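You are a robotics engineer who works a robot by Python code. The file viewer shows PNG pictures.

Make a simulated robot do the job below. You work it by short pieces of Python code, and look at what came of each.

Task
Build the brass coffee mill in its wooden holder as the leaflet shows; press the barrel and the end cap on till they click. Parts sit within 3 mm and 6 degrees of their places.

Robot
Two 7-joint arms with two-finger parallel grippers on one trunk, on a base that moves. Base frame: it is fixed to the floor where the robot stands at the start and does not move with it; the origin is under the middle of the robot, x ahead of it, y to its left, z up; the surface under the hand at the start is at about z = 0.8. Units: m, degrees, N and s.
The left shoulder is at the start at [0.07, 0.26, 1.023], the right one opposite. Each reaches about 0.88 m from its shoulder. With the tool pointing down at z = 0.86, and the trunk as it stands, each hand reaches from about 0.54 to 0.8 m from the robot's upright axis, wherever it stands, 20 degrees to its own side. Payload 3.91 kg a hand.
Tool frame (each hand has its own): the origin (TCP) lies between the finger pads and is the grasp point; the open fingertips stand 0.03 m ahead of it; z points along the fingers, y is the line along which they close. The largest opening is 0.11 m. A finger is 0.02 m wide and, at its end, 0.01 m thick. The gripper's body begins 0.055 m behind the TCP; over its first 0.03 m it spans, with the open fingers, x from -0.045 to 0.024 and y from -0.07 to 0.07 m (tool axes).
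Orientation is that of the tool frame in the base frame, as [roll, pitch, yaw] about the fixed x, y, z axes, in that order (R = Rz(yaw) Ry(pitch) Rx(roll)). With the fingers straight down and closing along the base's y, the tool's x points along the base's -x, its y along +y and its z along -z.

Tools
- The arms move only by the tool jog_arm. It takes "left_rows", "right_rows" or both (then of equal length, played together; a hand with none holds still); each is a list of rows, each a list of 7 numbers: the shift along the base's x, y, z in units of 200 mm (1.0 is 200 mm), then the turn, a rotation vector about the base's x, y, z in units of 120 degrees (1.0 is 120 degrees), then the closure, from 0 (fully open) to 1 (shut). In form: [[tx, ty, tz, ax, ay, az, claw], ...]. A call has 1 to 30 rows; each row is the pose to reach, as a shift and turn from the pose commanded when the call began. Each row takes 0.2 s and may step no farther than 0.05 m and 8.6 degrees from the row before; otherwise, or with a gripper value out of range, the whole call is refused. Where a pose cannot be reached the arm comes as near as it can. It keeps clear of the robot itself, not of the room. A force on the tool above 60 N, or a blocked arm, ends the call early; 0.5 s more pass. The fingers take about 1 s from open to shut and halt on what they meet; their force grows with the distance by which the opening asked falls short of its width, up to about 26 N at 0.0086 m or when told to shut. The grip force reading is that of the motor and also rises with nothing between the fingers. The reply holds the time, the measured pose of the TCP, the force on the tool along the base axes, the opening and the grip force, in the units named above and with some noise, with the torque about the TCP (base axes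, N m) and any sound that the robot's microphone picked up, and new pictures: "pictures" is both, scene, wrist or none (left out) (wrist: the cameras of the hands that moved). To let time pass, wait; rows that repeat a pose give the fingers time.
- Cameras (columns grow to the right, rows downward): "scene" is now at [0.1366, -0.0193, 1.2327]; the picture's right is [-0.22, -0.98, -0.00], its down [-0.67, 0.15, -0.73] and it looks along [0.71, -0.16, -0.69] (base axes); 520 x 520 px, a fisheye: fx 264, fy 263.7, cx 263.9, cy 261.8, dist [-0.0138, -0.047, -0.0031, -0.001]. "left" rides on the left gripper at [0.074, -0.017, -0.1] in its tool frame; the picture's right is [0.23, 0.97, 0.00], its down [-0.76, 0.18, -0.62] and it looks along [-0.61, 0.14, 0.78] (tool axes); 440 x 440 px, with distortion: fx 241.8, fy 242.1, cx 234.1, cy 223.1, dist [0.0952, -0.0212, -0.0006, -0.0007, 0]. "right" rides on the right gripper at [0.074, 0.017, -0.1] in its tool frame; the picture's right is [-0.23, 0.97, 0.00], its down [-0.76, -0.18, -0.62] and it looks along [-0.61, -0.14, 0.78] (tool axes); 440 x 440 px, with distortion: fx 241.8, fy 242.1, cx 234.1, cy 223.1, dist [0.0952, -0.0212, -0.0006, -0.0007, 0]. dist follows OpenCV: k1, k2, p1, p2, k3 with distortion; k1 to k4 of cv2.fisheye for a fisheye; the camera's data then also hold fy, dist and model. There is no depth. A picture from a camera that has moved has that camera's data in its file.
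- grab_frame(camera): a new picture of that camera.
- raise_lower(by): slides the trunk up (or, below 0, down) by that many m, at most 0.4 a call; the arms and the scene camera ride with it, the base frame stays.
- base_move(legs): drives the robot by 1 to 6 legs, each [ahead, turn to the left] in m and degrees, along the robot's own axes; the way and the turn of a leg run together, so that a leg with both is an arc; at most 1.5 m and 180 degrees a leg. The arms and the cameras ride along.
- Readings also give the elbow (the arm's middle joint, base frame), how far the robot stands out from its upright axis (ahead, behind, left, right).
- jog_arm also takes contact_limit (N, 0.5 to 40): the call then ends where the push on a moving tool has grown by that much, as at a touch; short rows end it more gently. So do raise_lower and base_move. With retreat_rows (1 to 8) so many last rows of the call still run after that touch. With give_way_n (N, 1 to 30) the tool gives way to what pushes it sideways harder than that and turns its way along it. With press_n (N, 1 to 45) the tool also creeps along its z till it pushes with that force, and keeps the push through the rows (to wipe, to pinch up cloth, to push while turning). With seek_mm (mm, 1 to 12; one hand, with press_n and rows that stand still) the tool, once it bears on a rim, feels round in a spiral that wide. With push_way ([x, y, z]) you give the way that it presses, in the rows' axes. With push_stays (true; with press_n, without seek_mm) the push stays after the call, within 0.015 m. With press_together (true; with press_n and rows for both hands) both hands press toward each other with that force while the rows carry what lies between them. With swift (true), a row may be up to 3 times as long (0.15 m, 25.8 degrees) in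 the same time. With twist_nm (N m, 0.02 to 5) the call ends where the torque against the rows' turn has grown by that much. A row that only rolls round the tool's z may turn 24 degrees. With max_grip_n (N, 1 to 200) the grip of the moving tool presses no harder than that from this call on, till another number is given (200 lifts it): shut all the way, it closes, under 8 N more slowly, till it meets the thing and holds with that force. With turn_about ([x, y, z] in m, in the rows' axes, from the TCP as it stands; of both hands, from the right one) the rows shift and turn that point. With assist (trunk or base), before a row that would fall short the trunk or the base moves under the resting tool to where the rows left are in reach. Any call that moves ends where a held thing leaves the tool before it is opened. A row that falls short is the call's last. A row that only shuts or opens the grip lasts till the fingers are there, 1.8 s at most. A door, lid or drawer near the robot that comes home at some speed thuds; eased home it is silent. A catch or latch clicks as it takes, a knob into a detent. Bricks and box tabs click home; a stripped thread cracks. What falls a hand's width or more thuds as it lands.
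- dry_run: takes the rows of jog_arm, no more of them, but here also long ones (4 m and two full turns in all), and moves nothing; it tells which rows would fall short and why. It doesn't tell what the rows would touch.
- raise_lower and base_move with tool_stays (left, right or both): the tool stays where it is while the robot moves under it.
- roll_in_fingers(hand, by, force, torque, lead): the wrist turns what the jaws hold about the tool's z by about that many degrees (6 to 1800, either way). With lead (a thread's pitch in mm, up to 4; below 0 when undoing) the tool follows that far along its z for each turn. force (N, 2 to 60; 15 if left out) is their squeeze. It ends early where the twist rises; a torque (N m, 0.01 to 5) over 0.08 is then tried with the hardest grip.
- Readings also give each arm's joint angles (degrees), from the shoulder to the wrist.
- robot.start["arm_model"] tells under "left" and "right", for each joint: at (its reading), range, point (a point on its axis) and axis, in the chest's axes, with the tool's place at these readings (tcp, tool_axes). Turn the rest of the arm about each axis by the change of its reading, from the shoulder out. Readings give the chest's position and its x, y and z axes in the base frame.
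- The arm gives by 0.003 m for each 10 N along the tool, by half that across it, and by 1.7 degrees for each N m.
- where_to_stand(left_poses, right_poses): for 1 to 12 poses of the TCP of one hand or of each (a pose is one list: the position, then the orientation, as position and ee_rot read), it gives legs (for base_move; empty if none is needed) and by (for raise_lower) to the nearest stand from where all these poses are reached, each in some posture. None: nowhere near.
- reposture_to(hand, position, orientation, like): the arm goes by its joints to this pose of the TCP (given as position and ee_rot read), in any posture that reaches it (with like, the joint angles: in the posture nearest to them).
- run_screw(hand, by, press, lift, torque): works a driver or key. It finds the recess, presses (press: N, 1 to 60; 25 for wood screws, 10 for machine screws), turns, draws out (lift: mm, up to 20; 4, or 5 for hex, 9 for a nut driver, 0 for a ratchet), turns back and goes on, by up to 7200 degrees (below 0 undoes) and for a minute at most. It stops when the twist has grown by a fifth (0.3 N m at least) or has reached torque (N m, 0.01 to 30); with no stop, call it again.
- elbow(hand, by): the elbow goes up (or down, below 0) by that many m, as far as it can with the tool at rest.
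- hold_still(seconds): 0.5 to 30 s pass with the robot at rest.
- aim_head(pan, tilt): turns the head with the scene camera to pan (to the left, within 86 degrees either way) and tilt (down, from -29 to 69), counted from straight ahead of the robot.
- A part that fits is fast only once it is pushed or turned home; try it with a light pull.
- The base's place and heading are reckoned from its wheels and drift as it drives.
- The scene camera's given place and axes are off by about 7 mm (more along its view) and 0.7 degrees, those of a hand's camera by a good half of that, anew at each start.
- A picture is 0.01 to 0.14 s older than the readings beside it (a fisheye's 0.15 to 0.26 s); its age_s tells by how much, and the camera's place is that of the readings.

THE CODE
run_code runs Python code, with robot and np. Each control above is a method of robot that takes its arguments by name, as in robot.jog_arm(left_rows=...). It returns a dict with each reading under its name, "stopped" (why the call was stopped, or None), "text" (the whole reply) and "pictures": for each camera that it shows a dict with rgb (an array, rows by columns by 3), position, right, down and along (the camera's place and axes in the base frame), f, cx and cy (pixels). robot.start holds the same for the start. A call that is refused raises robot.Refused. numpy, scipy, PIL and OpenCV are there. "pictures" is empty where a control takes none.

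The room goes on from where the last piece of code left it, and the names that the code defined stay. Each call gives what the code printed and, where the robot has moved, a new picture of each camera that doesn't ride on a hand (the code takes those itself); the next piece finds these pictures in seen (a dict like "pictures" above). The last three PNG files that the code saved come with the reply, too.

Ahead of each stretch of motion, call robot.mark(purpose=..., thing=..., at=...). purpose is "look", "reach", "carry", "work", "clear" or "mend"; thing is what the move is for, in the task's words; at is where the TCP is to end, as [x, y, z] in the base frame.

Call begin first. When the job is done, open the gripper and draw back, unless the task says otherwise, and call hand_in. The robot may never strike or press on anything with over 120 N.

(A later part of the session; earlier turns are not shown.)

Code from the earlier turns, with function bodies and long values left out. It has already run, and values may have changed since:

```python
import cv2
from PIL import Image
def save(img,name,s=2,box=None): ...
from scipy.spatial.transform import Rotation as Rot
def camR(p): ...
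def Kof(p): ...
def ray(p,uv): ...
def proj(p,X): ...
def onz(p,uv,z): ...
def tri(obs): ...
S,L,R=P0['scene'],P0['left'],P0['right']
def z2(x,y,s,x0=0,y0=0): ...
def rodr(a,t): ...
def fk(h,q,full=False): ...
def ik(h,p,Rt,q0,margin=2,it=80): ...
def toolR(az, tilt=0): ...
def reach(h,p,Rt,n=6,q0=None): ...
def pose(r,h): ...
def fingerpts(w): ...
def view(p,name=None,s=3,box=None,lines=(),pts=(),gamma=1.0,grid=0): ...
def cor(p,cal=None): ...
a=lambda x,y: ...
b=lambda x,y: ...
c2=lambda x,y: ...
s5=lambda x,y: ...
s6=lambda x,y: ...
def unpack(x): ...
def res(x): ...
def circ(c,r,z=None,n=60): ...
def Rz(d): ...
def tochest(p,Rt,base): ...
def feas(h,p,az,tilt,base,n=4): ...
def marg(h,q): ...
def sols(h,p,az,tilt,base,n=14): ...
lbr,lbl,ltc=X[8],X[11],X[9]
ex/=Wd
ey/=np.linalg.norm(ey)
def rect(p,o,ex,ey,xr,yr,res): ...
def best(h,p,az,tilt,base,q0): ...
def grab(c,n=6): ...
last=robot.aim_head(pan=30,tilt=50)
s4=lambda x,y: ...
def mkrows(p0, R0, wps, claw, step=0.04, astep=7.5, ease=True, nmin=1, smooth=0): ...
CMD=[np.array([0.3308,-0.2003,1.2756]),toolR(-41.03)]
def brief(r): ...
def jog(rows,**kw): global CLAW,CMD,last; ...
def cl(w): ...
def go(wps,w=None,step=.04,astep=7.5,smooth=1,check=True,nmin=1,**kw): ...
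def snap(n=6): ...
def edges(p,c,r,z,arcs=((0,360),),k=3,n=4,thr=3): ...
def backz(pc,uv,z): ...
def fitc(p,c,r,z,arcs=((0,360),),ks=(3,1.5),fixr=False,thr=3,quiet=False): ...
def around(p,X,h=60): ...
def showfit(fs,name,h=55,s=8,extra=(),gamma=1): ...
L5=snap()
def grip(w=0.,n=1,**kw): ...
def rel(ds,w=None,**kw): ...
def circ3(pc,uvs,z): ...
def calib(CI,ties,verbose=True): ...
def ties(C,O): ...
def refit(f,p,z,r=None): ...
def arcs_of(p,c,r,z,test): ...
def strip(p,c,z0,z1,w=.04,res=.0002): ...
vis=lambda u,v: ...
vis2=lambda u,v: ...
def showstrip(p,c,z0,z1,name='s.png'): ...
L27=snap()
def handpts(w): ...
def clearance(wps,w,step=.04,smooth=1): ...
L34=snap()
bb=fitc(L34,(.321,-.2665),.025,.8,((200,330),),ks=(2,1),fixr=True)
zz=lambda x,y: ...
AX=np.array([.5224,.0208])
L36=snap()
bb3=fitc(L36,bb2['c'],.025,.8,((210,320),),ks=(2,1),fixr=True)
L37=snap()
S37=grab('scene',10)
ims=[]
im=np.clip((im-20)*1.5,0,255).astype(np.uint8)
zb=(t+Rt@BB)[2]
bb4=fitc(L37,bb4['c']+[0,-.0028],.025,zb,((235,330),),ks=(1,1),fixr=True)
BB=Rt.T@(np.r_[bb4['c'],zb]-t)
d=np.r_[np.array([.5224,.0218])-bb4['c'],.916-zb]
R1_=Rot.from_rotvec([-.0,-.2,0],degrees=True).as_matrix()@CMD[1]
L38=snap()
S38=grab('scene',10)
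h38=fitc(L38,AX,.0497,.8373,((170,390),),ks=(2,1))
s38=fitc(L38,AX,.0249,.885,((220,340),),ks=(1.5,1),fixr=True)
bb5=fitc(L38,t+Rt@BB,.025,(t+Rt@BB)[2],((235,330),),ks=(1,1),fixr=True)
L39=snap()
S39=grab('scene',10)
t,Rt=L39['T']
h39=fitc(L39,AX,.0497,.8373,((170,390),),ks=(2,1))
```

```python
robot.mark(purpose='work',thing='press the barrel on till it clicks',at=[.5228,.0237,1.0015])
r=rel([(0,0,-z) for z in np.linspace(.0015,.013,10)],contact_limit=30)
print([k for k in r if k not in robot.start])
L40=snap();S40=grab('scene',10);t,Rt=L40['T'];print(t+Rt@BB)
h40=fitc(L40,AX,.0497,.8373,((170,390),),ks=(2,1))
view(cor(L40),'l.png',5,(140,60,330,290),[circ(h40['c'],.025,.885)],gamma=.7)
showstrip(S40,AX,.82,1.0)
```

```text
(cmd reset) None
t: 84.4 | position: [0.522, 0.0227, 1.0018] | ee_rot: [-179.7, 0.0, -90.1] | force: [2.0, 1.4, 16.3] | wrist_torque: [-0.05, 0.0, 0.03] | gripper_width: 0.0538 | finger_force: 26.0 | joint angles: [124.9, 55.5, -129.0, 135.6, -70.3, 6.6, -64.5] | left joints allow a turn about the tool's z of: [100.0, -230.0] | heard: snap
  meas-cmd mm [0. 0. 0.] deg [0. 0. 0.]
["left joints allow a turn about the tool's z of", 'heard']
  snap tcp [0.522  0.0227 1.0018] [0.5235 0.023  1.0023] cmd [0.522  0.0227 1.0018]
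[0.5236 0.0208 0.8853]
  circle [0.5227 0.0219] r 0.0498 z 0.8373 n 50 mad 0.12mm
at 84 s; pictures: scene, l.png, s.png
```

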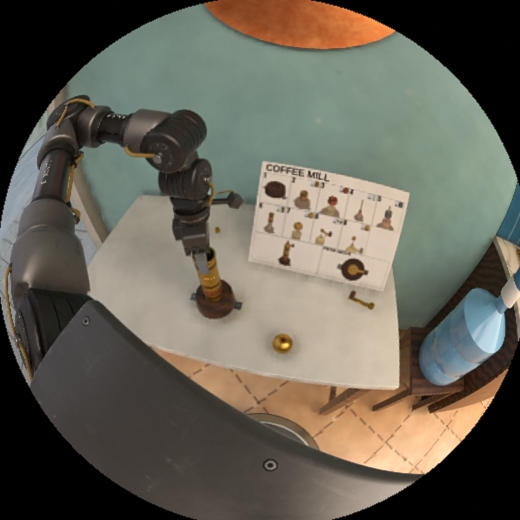

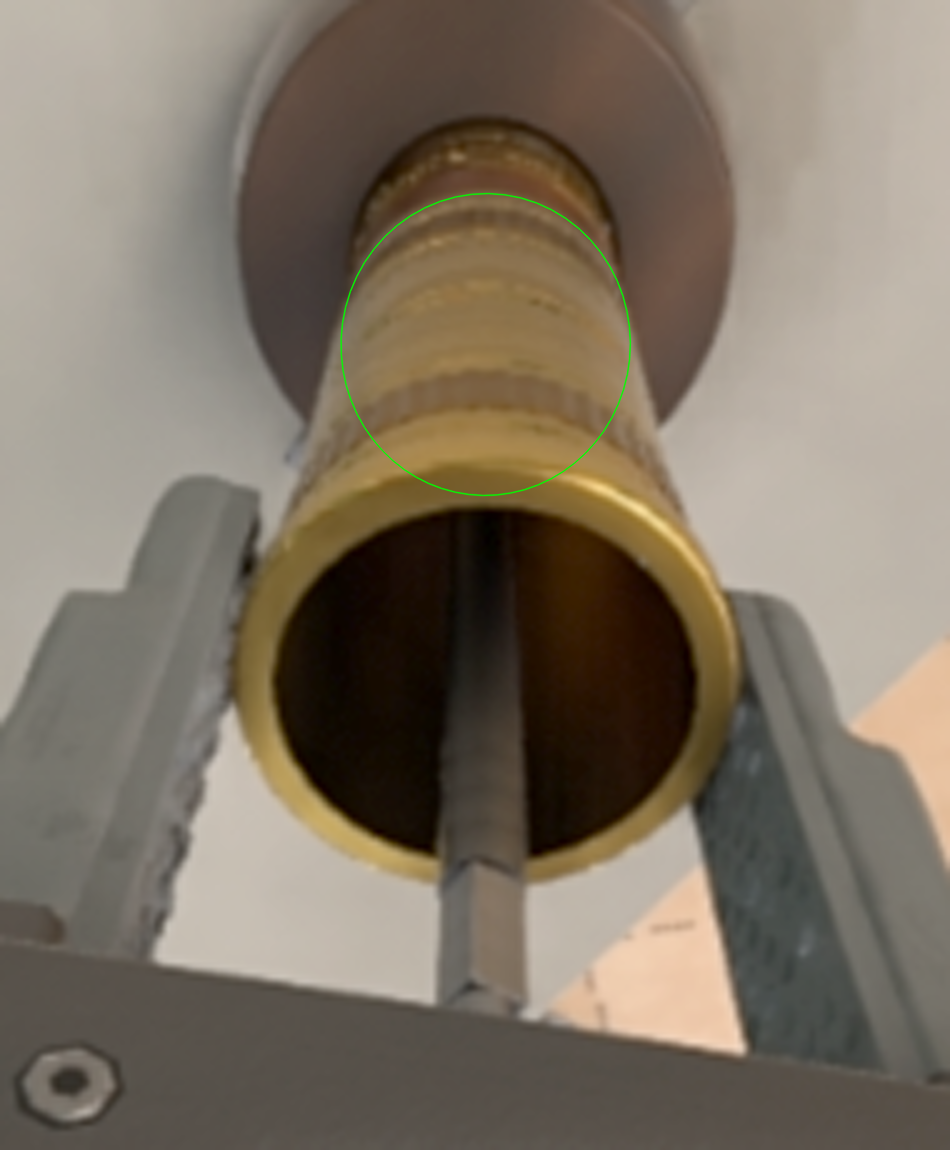

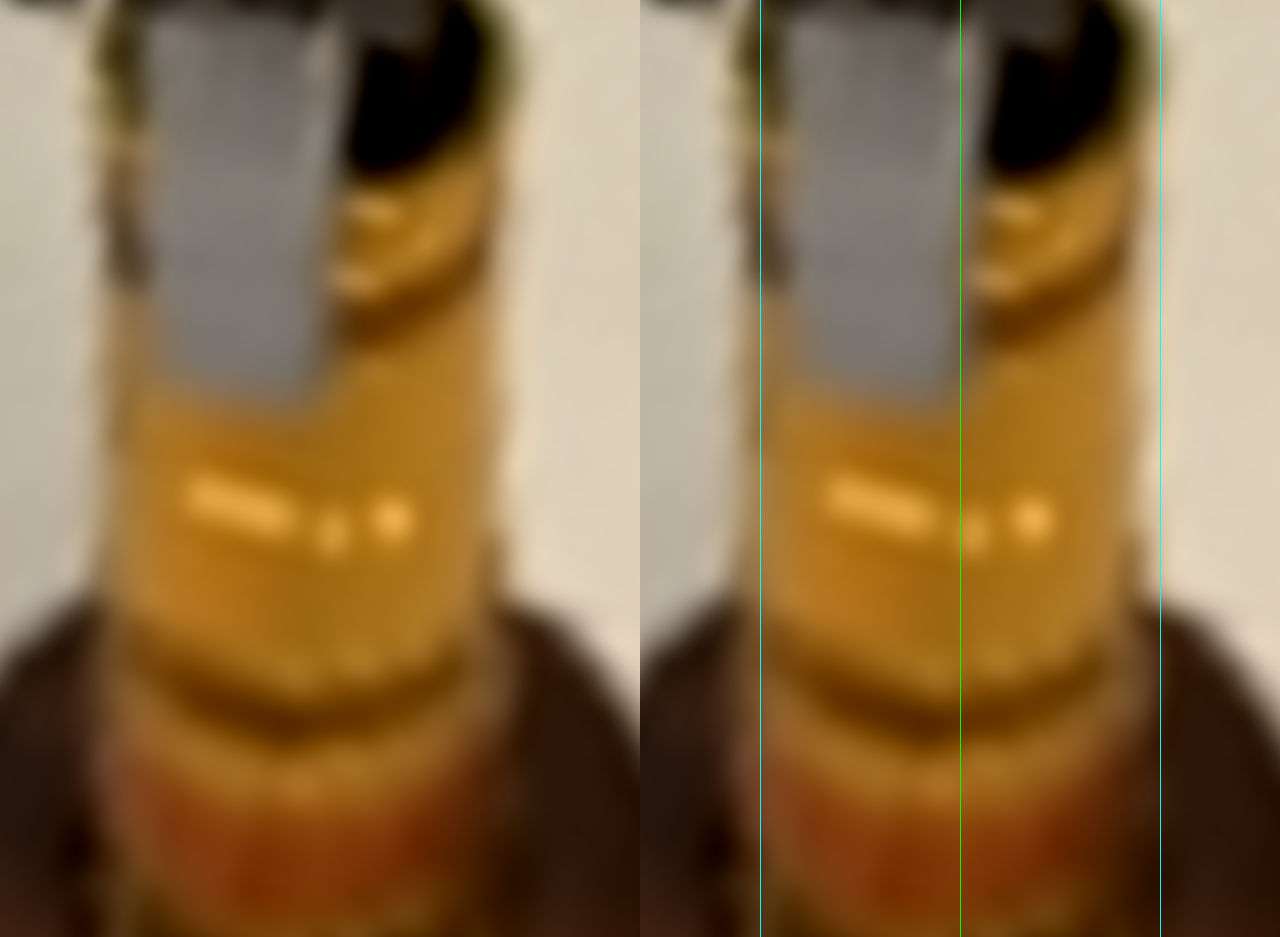

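```python
CMD[0]=np.array([.5228,.0237,1.0055-.013]);CMD[1]=L39['T'][1]
r=rel([(0,0,z) for z in (.004,.008,.011,.013,.013,.013,.013)])
L41=snap();t,Rt=L41['T'];print(t+Rt@BB)
view(cor(L41),'l.png',5,(140,60,330,290),gamma=.7)
```

```text
t: 85.9 | position: [0.5233, 0.0232, 1.0042] | ee_rot: [179.8, 0.3, -90.2] | force: [0.3, -0.4, -8.5] | mean force: [0.27, -0.18, -8.13] | wrist_torque: [0.07, 0.0, -0.01] | gripper_width: 0.0535 | finger_force: 25.9 | joint angles: [125.4, 55.4, -128.6, 135.7, -70.8, 7.7, -64.2] | left joints allow a turn about the tool's z of: [100.0, -230.0]
  meas-cmd mm [ 0.5 -0.5 -1.3] deg [ 0.09  0.14 -0.  ]
  snap tcp [0.5233 0.0232 1.0042] [0.5236 0.0233 1.0052] cmd [0.5228 0.0237 1.0055]
[0.5234 0.0216 0.8879]
at 86 s; pictures: scene, l.png
```

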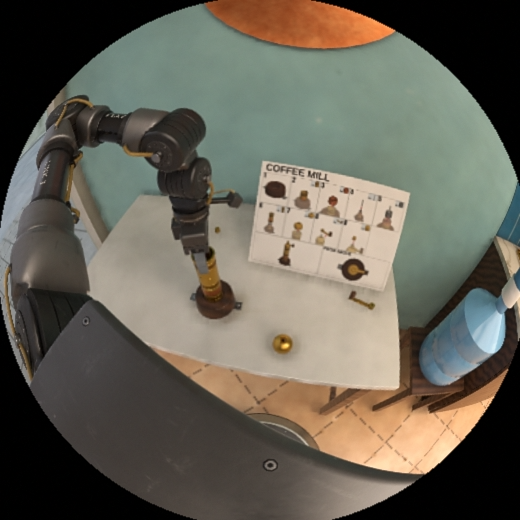

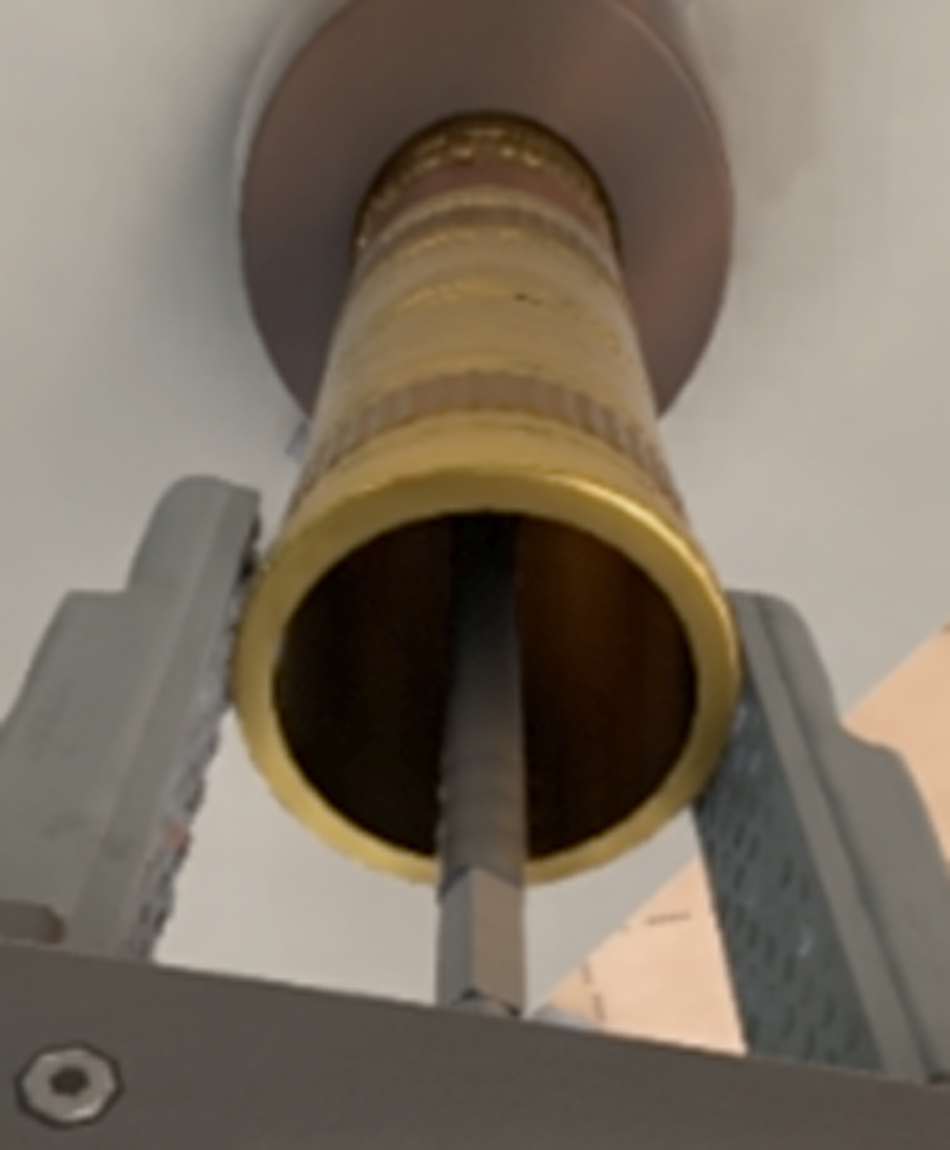

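```python
rel([(0,-.0003,-.0025),(0,-.0003,-.005),(0,-.0003,-.0055)])
robot.mark(purpose='clear',thing='barrel',at=[.523,.023,1.1])
grip(.075)
L42=snap();h42=fitc(L42,AX,.0497,.8373,((170,390),),ks=(2,1))
b42=fitc(L42,h42['c'],.0224,.993,((110,430),),ks=(3,1))
go([((.5228,.0234,1.1),toolR(90))],step=.03)
L43=snap();S43=grab('scene',10);h43=fitc(L43,AX,.0497,.8373,((170,390),),ks=(2,1))
b43=fitc(L43,h43['c'],.0224,.993,((110,430),),ks=(2,1))
robot.mark(purpose='reach',thing='domed lid',at=[.365,-.134,.838])
go([((.47,-.04,1.1),toolR(90)),((.365,-.134,.97),toolR(90)),((.365,-.134,.90),toolR(90))],step=.04)
L44=snap()
showfit([b43,h43],'l.png',90,5,[np.array([[*h43['c'],.99],[*h43['c'],1.0455]])],gamma=.7)
view(cor(L44),'l2.png',9,around(L44,(.365,-.134,.815),50),gamma=.8)
ims=[]
for p,c in ((S,(.3652,-.1261)),(L,(.3665,-.1261)),(L27,(.365,-.134)),(L5,(.365,-.134))):
    pc=cor(p);X_=np.r_[c,.815];d=X_-pc['position'];d/=np.linalg.norm(d);e1=np.cross(d,[0,0,1]);e1/=np.linalg.norm(e1);e2=np.cross(e1,d);print(np.degrees(np.arcsin(-d[2])))
    ims.append(rect(pc,X_,e1,e2,(-.04,.04),(-.04,.04),.0002))
Image.fromarray(np.vstack([np.hstack(ims),rect(cor(R),lbl,ex,ey,(.17,.33),(.1,.16),.0001)[:,:1600]])).save('d.png')
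```

```text
t: 86.7 | position: [0.5214, 0.0243, 1.0011] | ee_rot: [-179.6, 0.2, -90.2] | force: [0.5, -0.5, -1.0] | wrist_torque: [0.05, -0.1, 0.01] | gripper_width: 0.0535 | finger_force: 25.8 | joint angles: [124.7, 55.4, -128.6, 135.8, -70.6, 6.7, -64.1] | left joints allow a turn about the tool's z of: [100.0, -230.0]
  meas-cmd mm [-1.4  0.9  1.1] deg [-0.01 -0.46 -0.  ]
t: 87.5 | position: [0.5219, 0.0237, 1.0001] | ee_rot: [-179.7, 0.2, -90.2] | force: [0.8, -0.3, -0.9] | mean force: [0.21, -0.03, 0.37] | wrist_torque: [0.01, -0.03, 0.0] | gripper_width: 0.0748 | finger_force: 0.0 | joint angles: [124.5, 55.3, -128.6, 135.9, -70.5, 6.5, -63.9] | left joints allow a turn about the tool's z of: [100.0, -230.0]
  meas-cmd mm [-0.9  0.3  0.1] deg [-0.01 -0.36 -0.  ]
  snap tcp [0.5219 0.0237 1.0001] [0.5231 0.023  1.001 ] cmd [0.5228 0.0234 1.    ]
  circle [0.5227 0.0223] r 0.0498 z 0.8373 n 51 mad 0.14mm
  circle [0.5233 0.0219] r 0.0225 z 0.9930 n 79 mad 0.05mm
t: 88.9 | position: [0.5212, 0.0231, 1.1019] | ee_rot: [-179.6, 0.1, -90.2] | force: [0.0, 0.8, -0.2] | wrist_torque: [-0.03, 0.01, -0.01] | gripper_width: 0.0748 | finger_force: 0.1 | joint angles: [140.0, 54.7, -124.5, 134.9, -77.2, 24.6, -64.7] | left joints allow a turn about the tool's z of: [100.0, -230.0]
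  meas-cmd mm [-1.6 -0.3  1.9] deg [ 0.1 -0.4 -0.2]
  snap tcp [0.5212 0.0231 1.1019] [0.522  0.0224 1.1021] cmd [0.5228 0.0234 1.1   ]
  circle [0.5224 0.0225] r 0.0500 z 0.8373 n 50 mad 0.23mm
  circle [0.5232 0.0219] r 0.0224 z 0.9930 n 80 mad 0.07mm
t: 91.5 | position: [0.3645, -0.135, 0.9014] | ee_rot: [-179.6, -0.1, -90.1] | force: [0.6, 0.0, -0.1] | wrist_torque: [0.03, 0.02, -0.01] | gripper_width: 0.0748 | finger_force: 0.1 | joint angles: [102.7, 13.2, -122.8, 131.8, -59.4, -9.6, -26.7] | left joints allow a turn about the tool's z of: [140.0, -190.0]
  meas-cmd mm [-0.5 -1.   1.4] deg [-0.1 -0.4 -0.1]
  snap tcp [ 0.3645 -0.135   0.9014] [ 0.3639 -0.1354  0.9005] cmd [ 0.365 -0.134  0.9  ]
59.50016054108345
63.1957330649189
24.063962469107956
36.988573532176275
at 91 s; pictures: scene, l.png, l2.png, d.png
```

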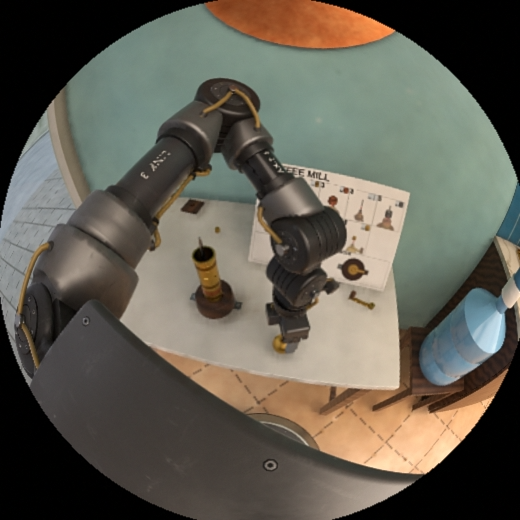

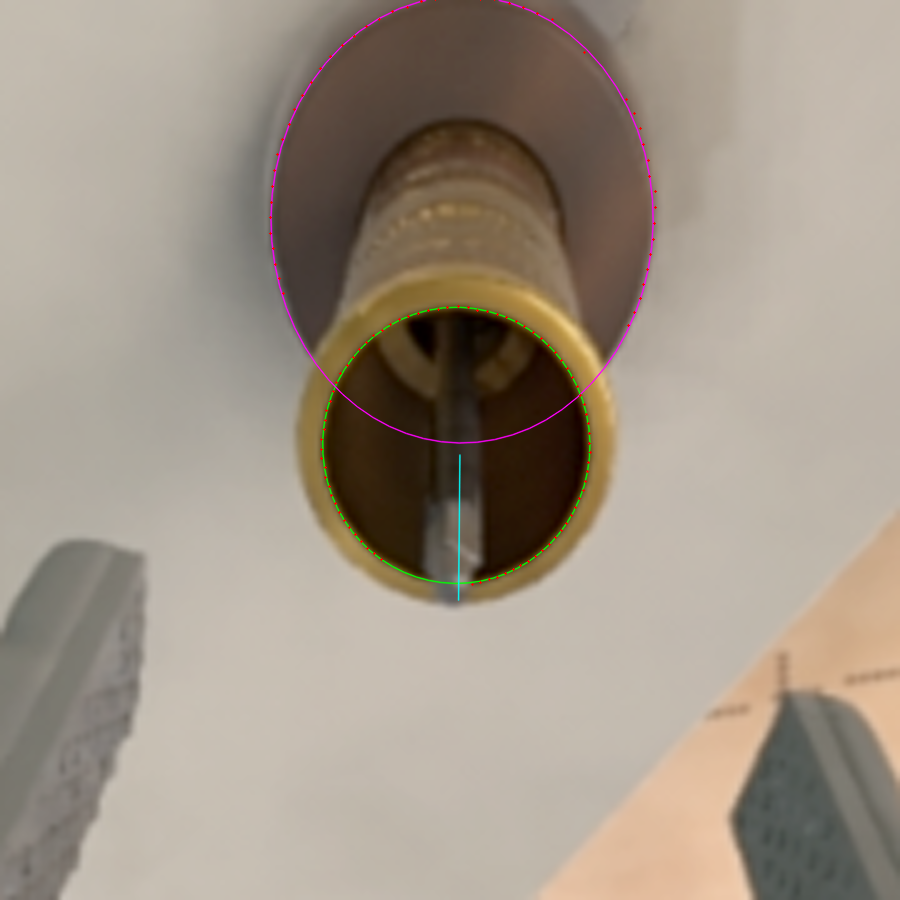

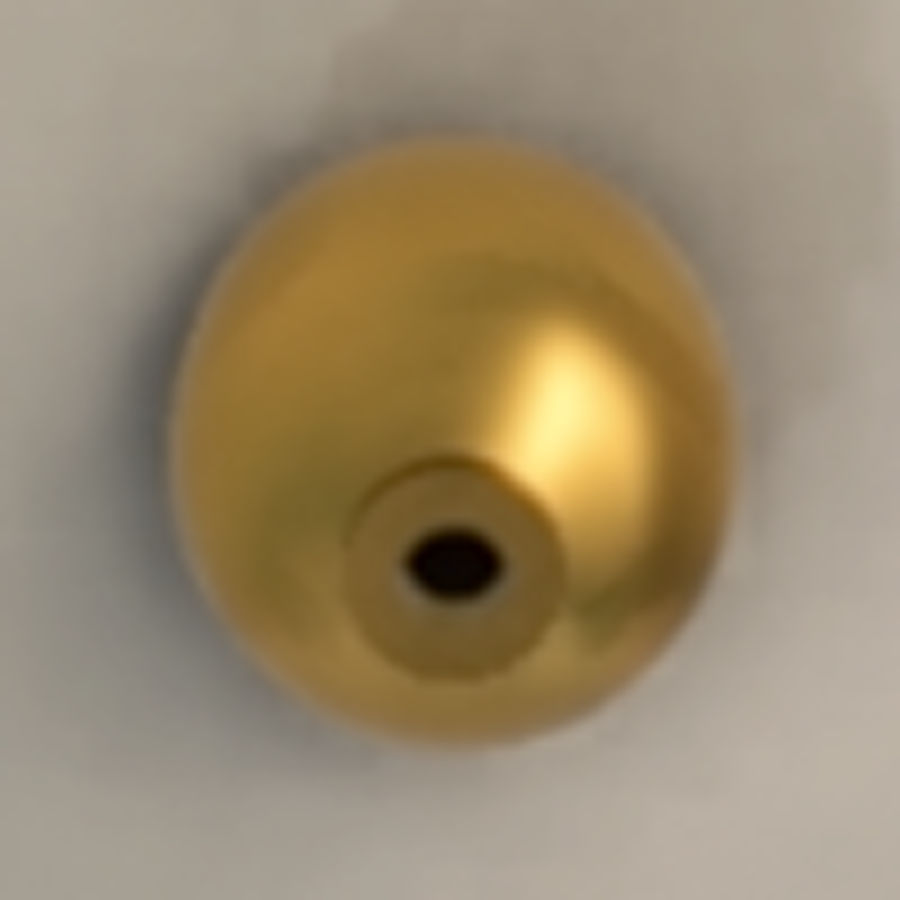

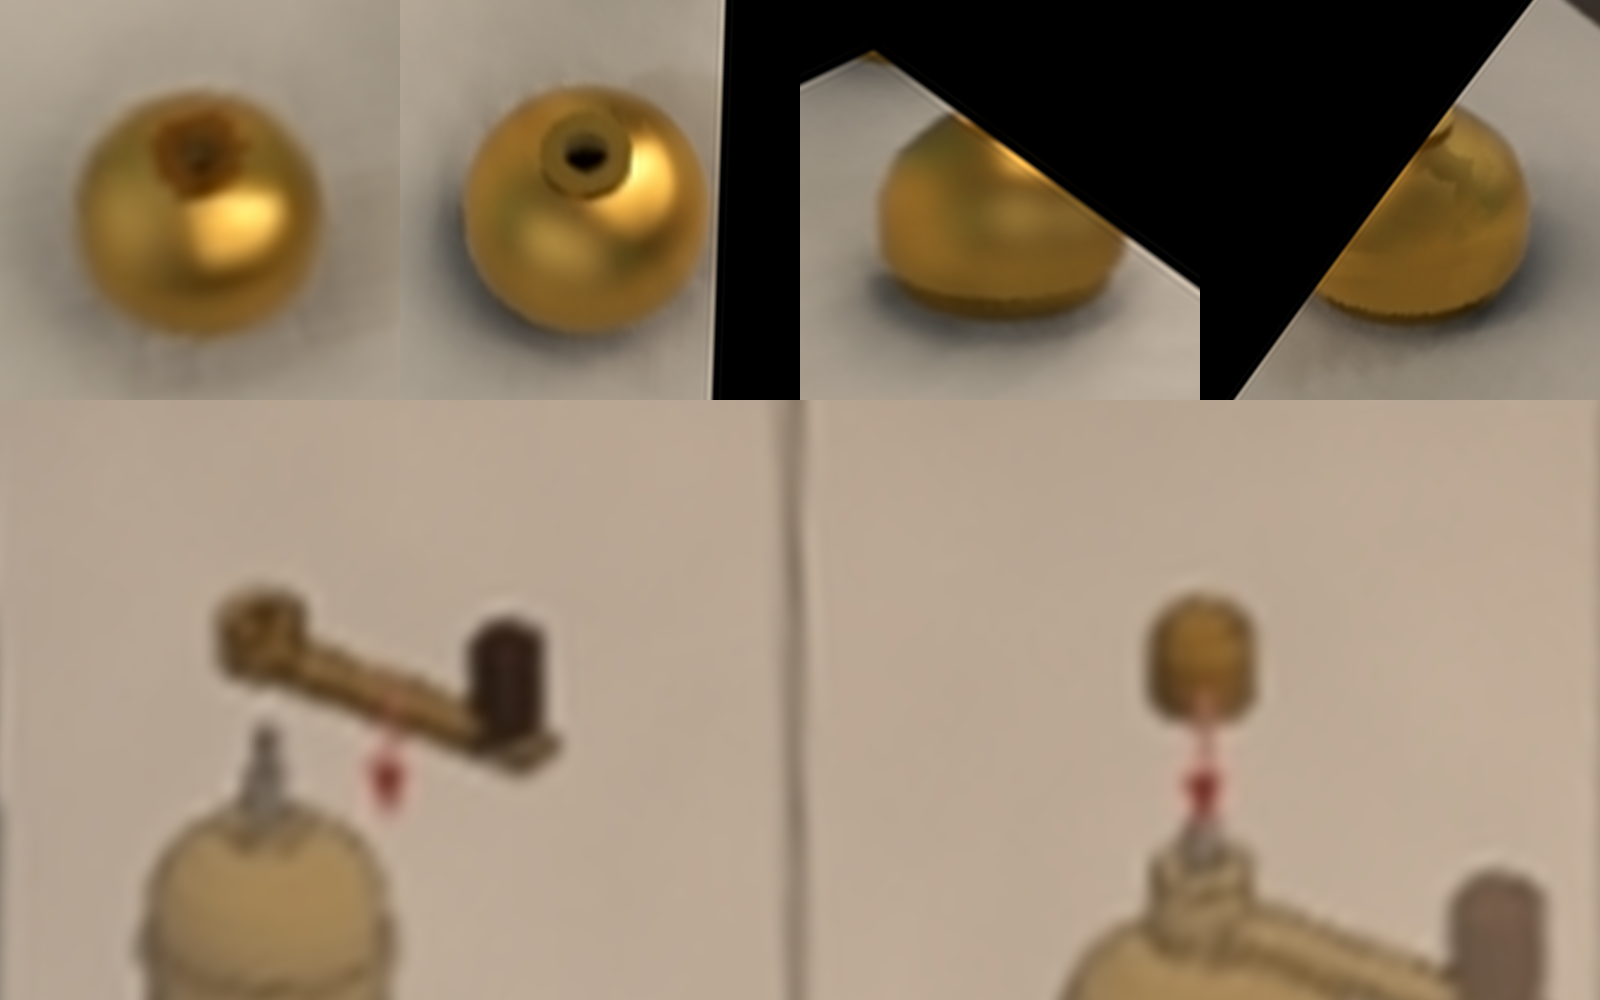

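```python
bx=around(L44,(.365,-.134,.815),50);zz=lambda x,y:z2(x,y,9,*bx[:2]);pc=cor(L44)
c,r=circ3(pc,[zz(455,135),zz(250,225),zz(655,225),zz(190,335),zz(715,320)],.805);db=fitc(L44,c,r,.805,((215,350),),ks=(1,1),fixr=False);db=refit(db,L44,.805,.025)
for z in (.832,.834,.836): print(z,circ3(pc,[zz(343,570),zz(567,575),zz(455,683),zz(455,470)],z))
DC=db['c']
go([((DC[0]+.0008,DC[1]+.0012,.8368),toolR(90))],step=.02)
L45=snap();t,Rt=L45['T']
db2=fitc(L45,DC,.025,.805,((225,340),),ks=(2,1),fixr=True)
showfit([db2],'l.png',60,8,[circ(db2['c'],.009,.834)],gamma=.7)
view(cor(L43),'l2.png',18,around(L43,(.523,.022,1.038),22),[circ((.523,.0219),.0016,1.0455),circ((.523,.0219),.0037,1.0215)],gamma=.8)
```

```text
circle [ 0.3652 -0.1318] r 0.0249 z 0.8050 n 29 mad 0.07mm
  refit [ 0.3652 -0.1316] r 0.0250 z 0.8050
0.832 (array([ 0.3648, -0.131 ]), np.float64(0.009133023899730124))
0.834 (array([ 0.365 , -0.1319]), np.float64(0.009023863730651041))
0.836 (array([ 0.3652, -0.1328]), np.float64(0.008914703561570857))
t: 92.8 | position: [0.365, -0.1288, 0.8366] | ee_rot: [-179.7, -0.1, -90.1] | force: [-0.2, 0.4, -0.1] | wrist_torque: [0.01, -0.02, 0.01] | gripper_width: 0.0748 | finger_force: 0.0 | joint angles: [93.4, 13.2, -126.4, 126.0, -58.3, -17.2, -32.3] | left joints allow a turn about the tool's z of: [140.0, -200.0]
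  meas-cmd mm [-1.   1.6 -0.2] deg [-0.1 -0.3 -0.1]
  snap tcp [ 0.365  -0.1288  0.8366] [ 0.366  -0.1303  0.8377] cmd [ 0.366  -0.1304  0.8368]
  circle [ 0.3649 -0.1308] r 0.0250 z 0.8050 n 29 mad 0.04mm
at 93 s; pictures: scene, l.png, l2.png
```

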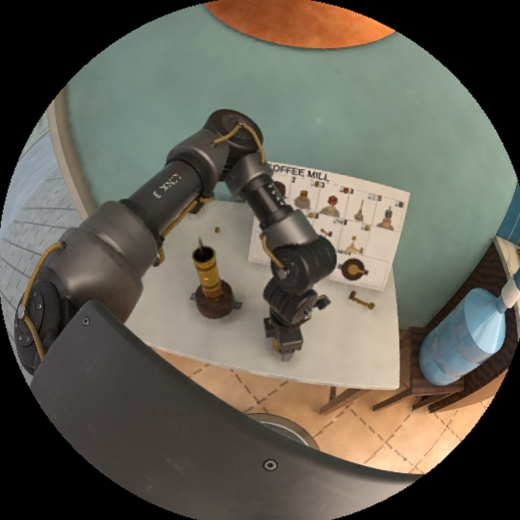

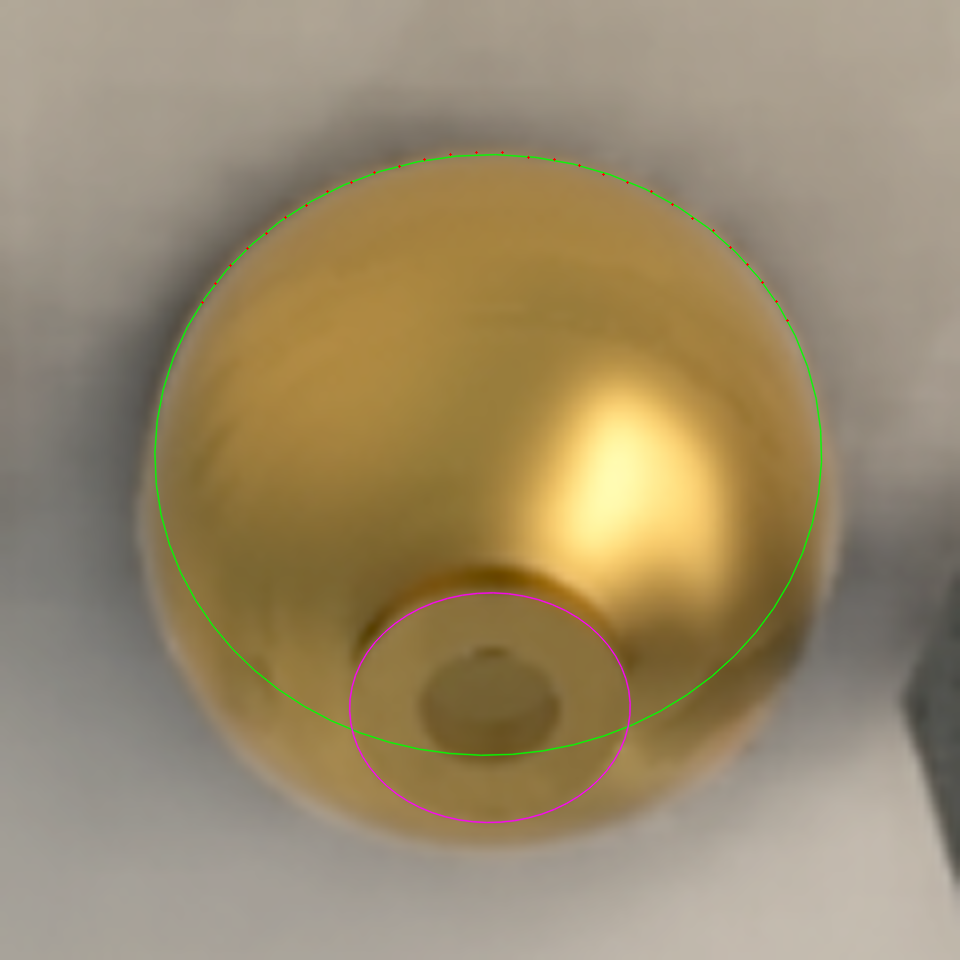

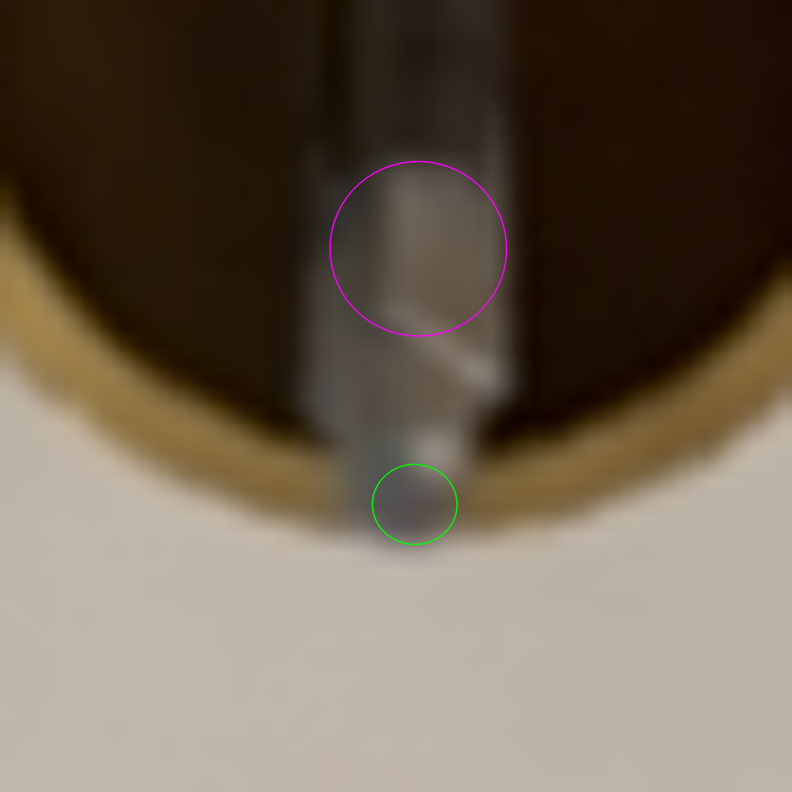

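```python
grip(0)
L46=snap();db3=fitc(L46,db2['c'],.025,.805,((235,330),),ks=(2,1),fixr=True);dh=fitc(L46,db3['c'],.0045,.834,ks=(1.5,1),thr=1.5)
assert .046<last['left_gripper_width']<.053
tp,Rp=L46['T'];DB=Rp.T@(np.r_[db3['c'],.805]-tp);DT=Rp.T@(np.r_[dh['c'],.834]-tp);print(DB,DT)
robot.mark(purpose='carry',thing='domed lid over the shaft onto the barrel',at=[.523,.023,1.025])
AX=np.array([.5232,.0219]);Rh=toolR(90);tgt=np.r_[AX,1.063]-Rh@DB+[.0008,0,0]
go([((.365,-.13,.90),Rh),((.465,-.04,1.097),Rh),(tgt,Rh)],step=.035)
L47=snap();S47=grab('scene',10);t,Rt=L47['T'];print(t+Rt@DB,t+Rt@DT)
db4=fitc(L47,t+Rt@DB,.025,(t+Rt@DB)[2],((235,330),),ks=(1.5,1),fixr=True);dh4=fitc(L47,t+Rt@DT,.0045,(t+Rt@DT)[2],ks=(1.5,1),thr=1.5)
h47=fitc(L47,AX,.0497,.8373,((170,390),),ks=(2,1));b47=fitc(L47,AX,.0224,.993,((225,340),),ks=(2,1),fixr=True)
showfit([db4,dh4,b47,h47],'l.png',80,6,gamma=.7)
showstrip(S47,AX,.95,1.13)
```

```text
t: 94.0 | position: [0.3651, -0.1289, 0.8365] | ee_rot: [-179.9, 0.0, -90.2] | force: [-0.1, 0.8, -0.8] | mean force: [0.18, 0.28, 0.01] | wrist_torque: [-0.04, 0.01, -0.04] | gripper_width: 0.0493 | finger_force: 26.3 | joint angles: [93.4, 13.2, -126.4, 125.9, -58.2, -17.2, -32.5] | left joints allow a turn about the tool's z of: [140.0, -200.0]
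  meas-cmd mm [-0.9  1.5 -0.3] deg [-0.  -0.1 -0.2]
  snap tcp [ 0.3651 -0.1289  0.8365] [ 0.3659 -0.1304  0.8378] cmd [ 0.366  -0.1304  0.8368]
  circle [ 0.3656 -0.1307] r 0.0250 z 0.8050 n 24 mad 0.05mm
  circle [ 0.3658 -0.1311] r 0.0045 z 0.8340 n 90 mad 0.06mm
[ 0.001  -0.0001  0.0322] [ 0.0014 -0.0002  0.0032]
t: 96.9 | position: [0.5234, 0.023, 1.0953] | ee_rot: [-179.9, 0.0, -90.2] | force: [-0.3, -0.1, -1.7] | wrist_torque: [0.0, 0.03, 0.05] | gripper_width: 0.0493 | finger_force: 25.9 | joint angles: [139.9, 54.8, -126.0, 134.7, -76.1, 23.6, -65.2] | left joints allow a turn about the tool's z of: [100.0, -230.0]
  meas-cmd mm [-0.5  0.1  0.1] deg [-0.  -0.1 -0.2]
  snap tcp [0.5234 0.023  1.0953] [0.5245 0.0228 1.0968] cmd [0.5239 0.0229 1.0952]
[0.5241 0.0219 1.0639] [0.5242 0.0215 1.0929]
  circle [0.5241 0.0217] r 0.0250 z 1.0639 n 24 mad 0.07mm
  circle [0.5242 0.0216] r 0.0044 z 1.0929 n 90 mad 0.06mm
  circle [0.5221 0.0223] r 0.0498 z 0.8373 n 52 mad 0.16mm
  circle [0.5229 0.0219] r 0.0224 z 0.9930 n 29 mad 0.06mm
at 97 s; pictures: scene, l.png, s.png
```

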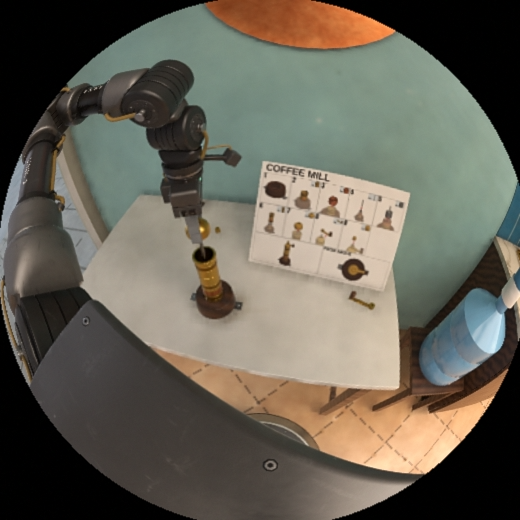

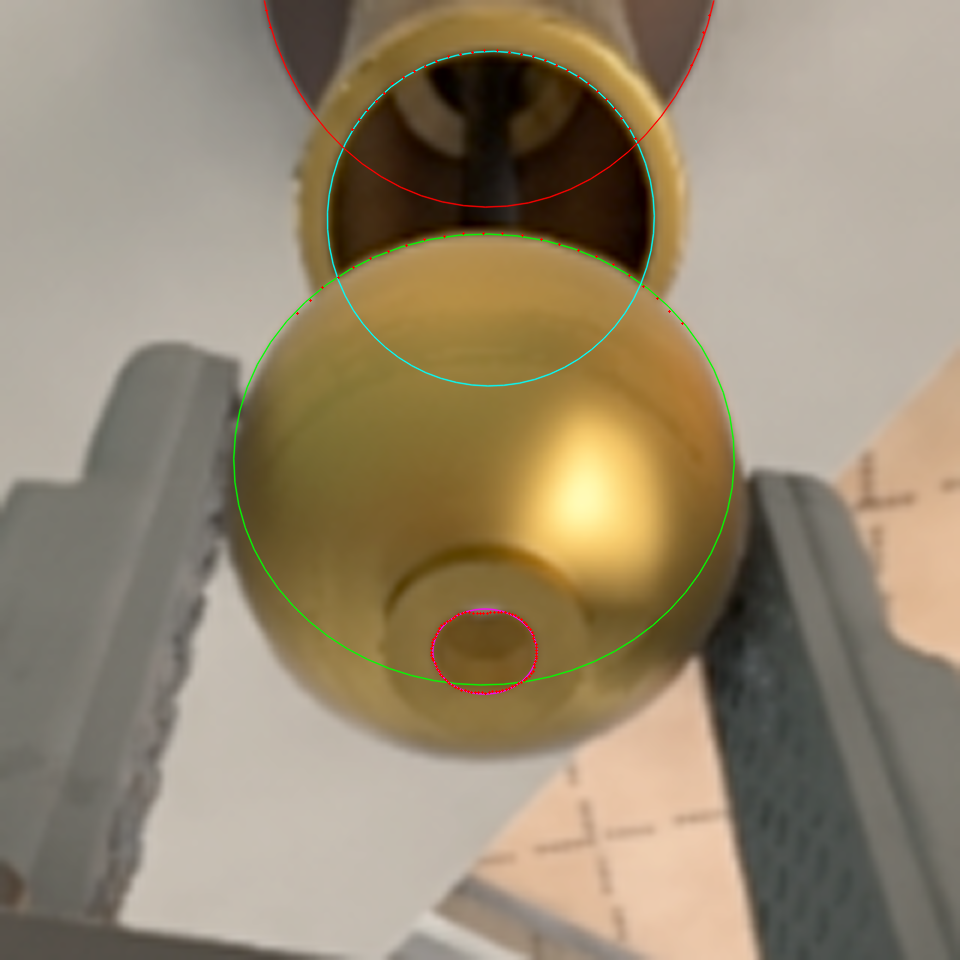

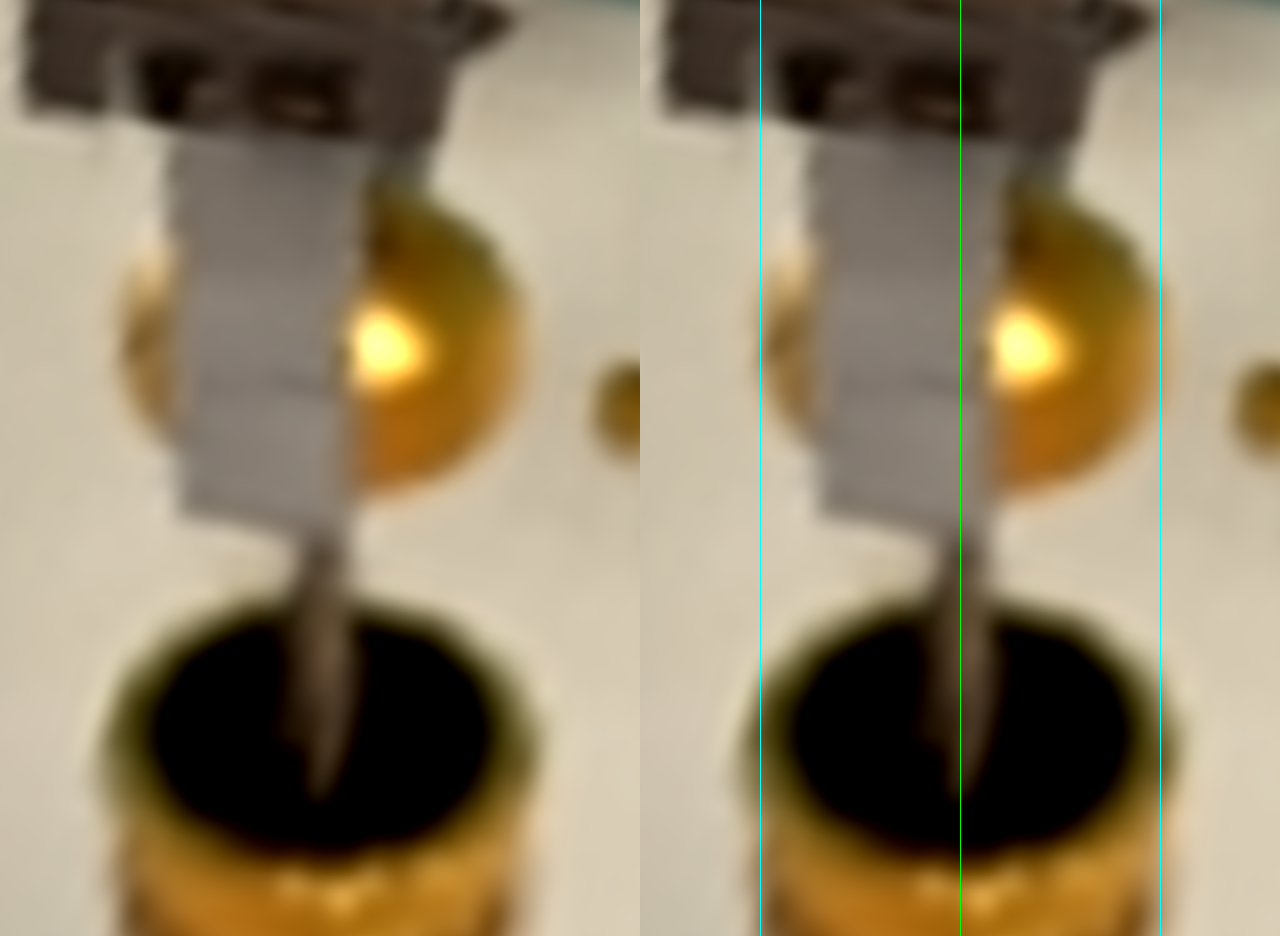

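```python
c0=CMD[0]+[-.0011,.0002,0]
go([(c0+[0,0,-.01],CMD[1]),(c0+[0,0,-.076],CMD[1])],step=.003,smooth=0,contact_limit=4)
L48=snap();S48=grab('scene',10);t,Rt=L48['T'];print(t+Rt@DB,t+Rt@DT)
h48=fitc(L48,AX,.0497,.8373,((190,370),),ks=(2,1))
view(cor(L48),'l.png',7,(165,130,305,275),[circ(t+Rt@DB,.025),circ(AX,.027,.9915)],gamma=.8)
showstrip(S48,AX,.92,1.1)
```

```text
(cmd reset) stopped in row 27 (left hand): the force on the tool changed by as much as was asked; the commanded pose now lies on the row's line, as far along as the tool got
t: 102.8 | position: [0.5217, 0.0228, 1.0264] | ee_rot: [-179.9, 0.0, -90.2] | force: [0.3, 0.1, -2.1] | wrist_torque: [-0.03, -0.02, -0.02] | gripper_width: 0.0493 | finger_force: 25.8 | joint angles: [129.3, 55.2, -128.8, 136.2, -71.3, 10.9, -63.7] | left joints allow a turn about the tool's z of: [100.0, -230.0] | stopped in row 27 (left hand): the force on the tool changed by as much as was asked; the commanded pose now lies on the row's line, as far along as the tool got
  meas-cmd mm [0. 0. 0.] deg [0. 0. 0.]
  snap tcp [0.5217 0.0228 1.0264] [0.5235 0.0215 1.026 ] cmd [0.5217 0.0228 1.0264]
[0.5227 0.0211 0.994 ] [0.5228 0.0208 1.023 ]
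  circle [0.5217 0.0223] r 0.0503 z 0.8373 n 40 mad 0.13mm
at 103 s; pictures: scene, l.png, s.png
```

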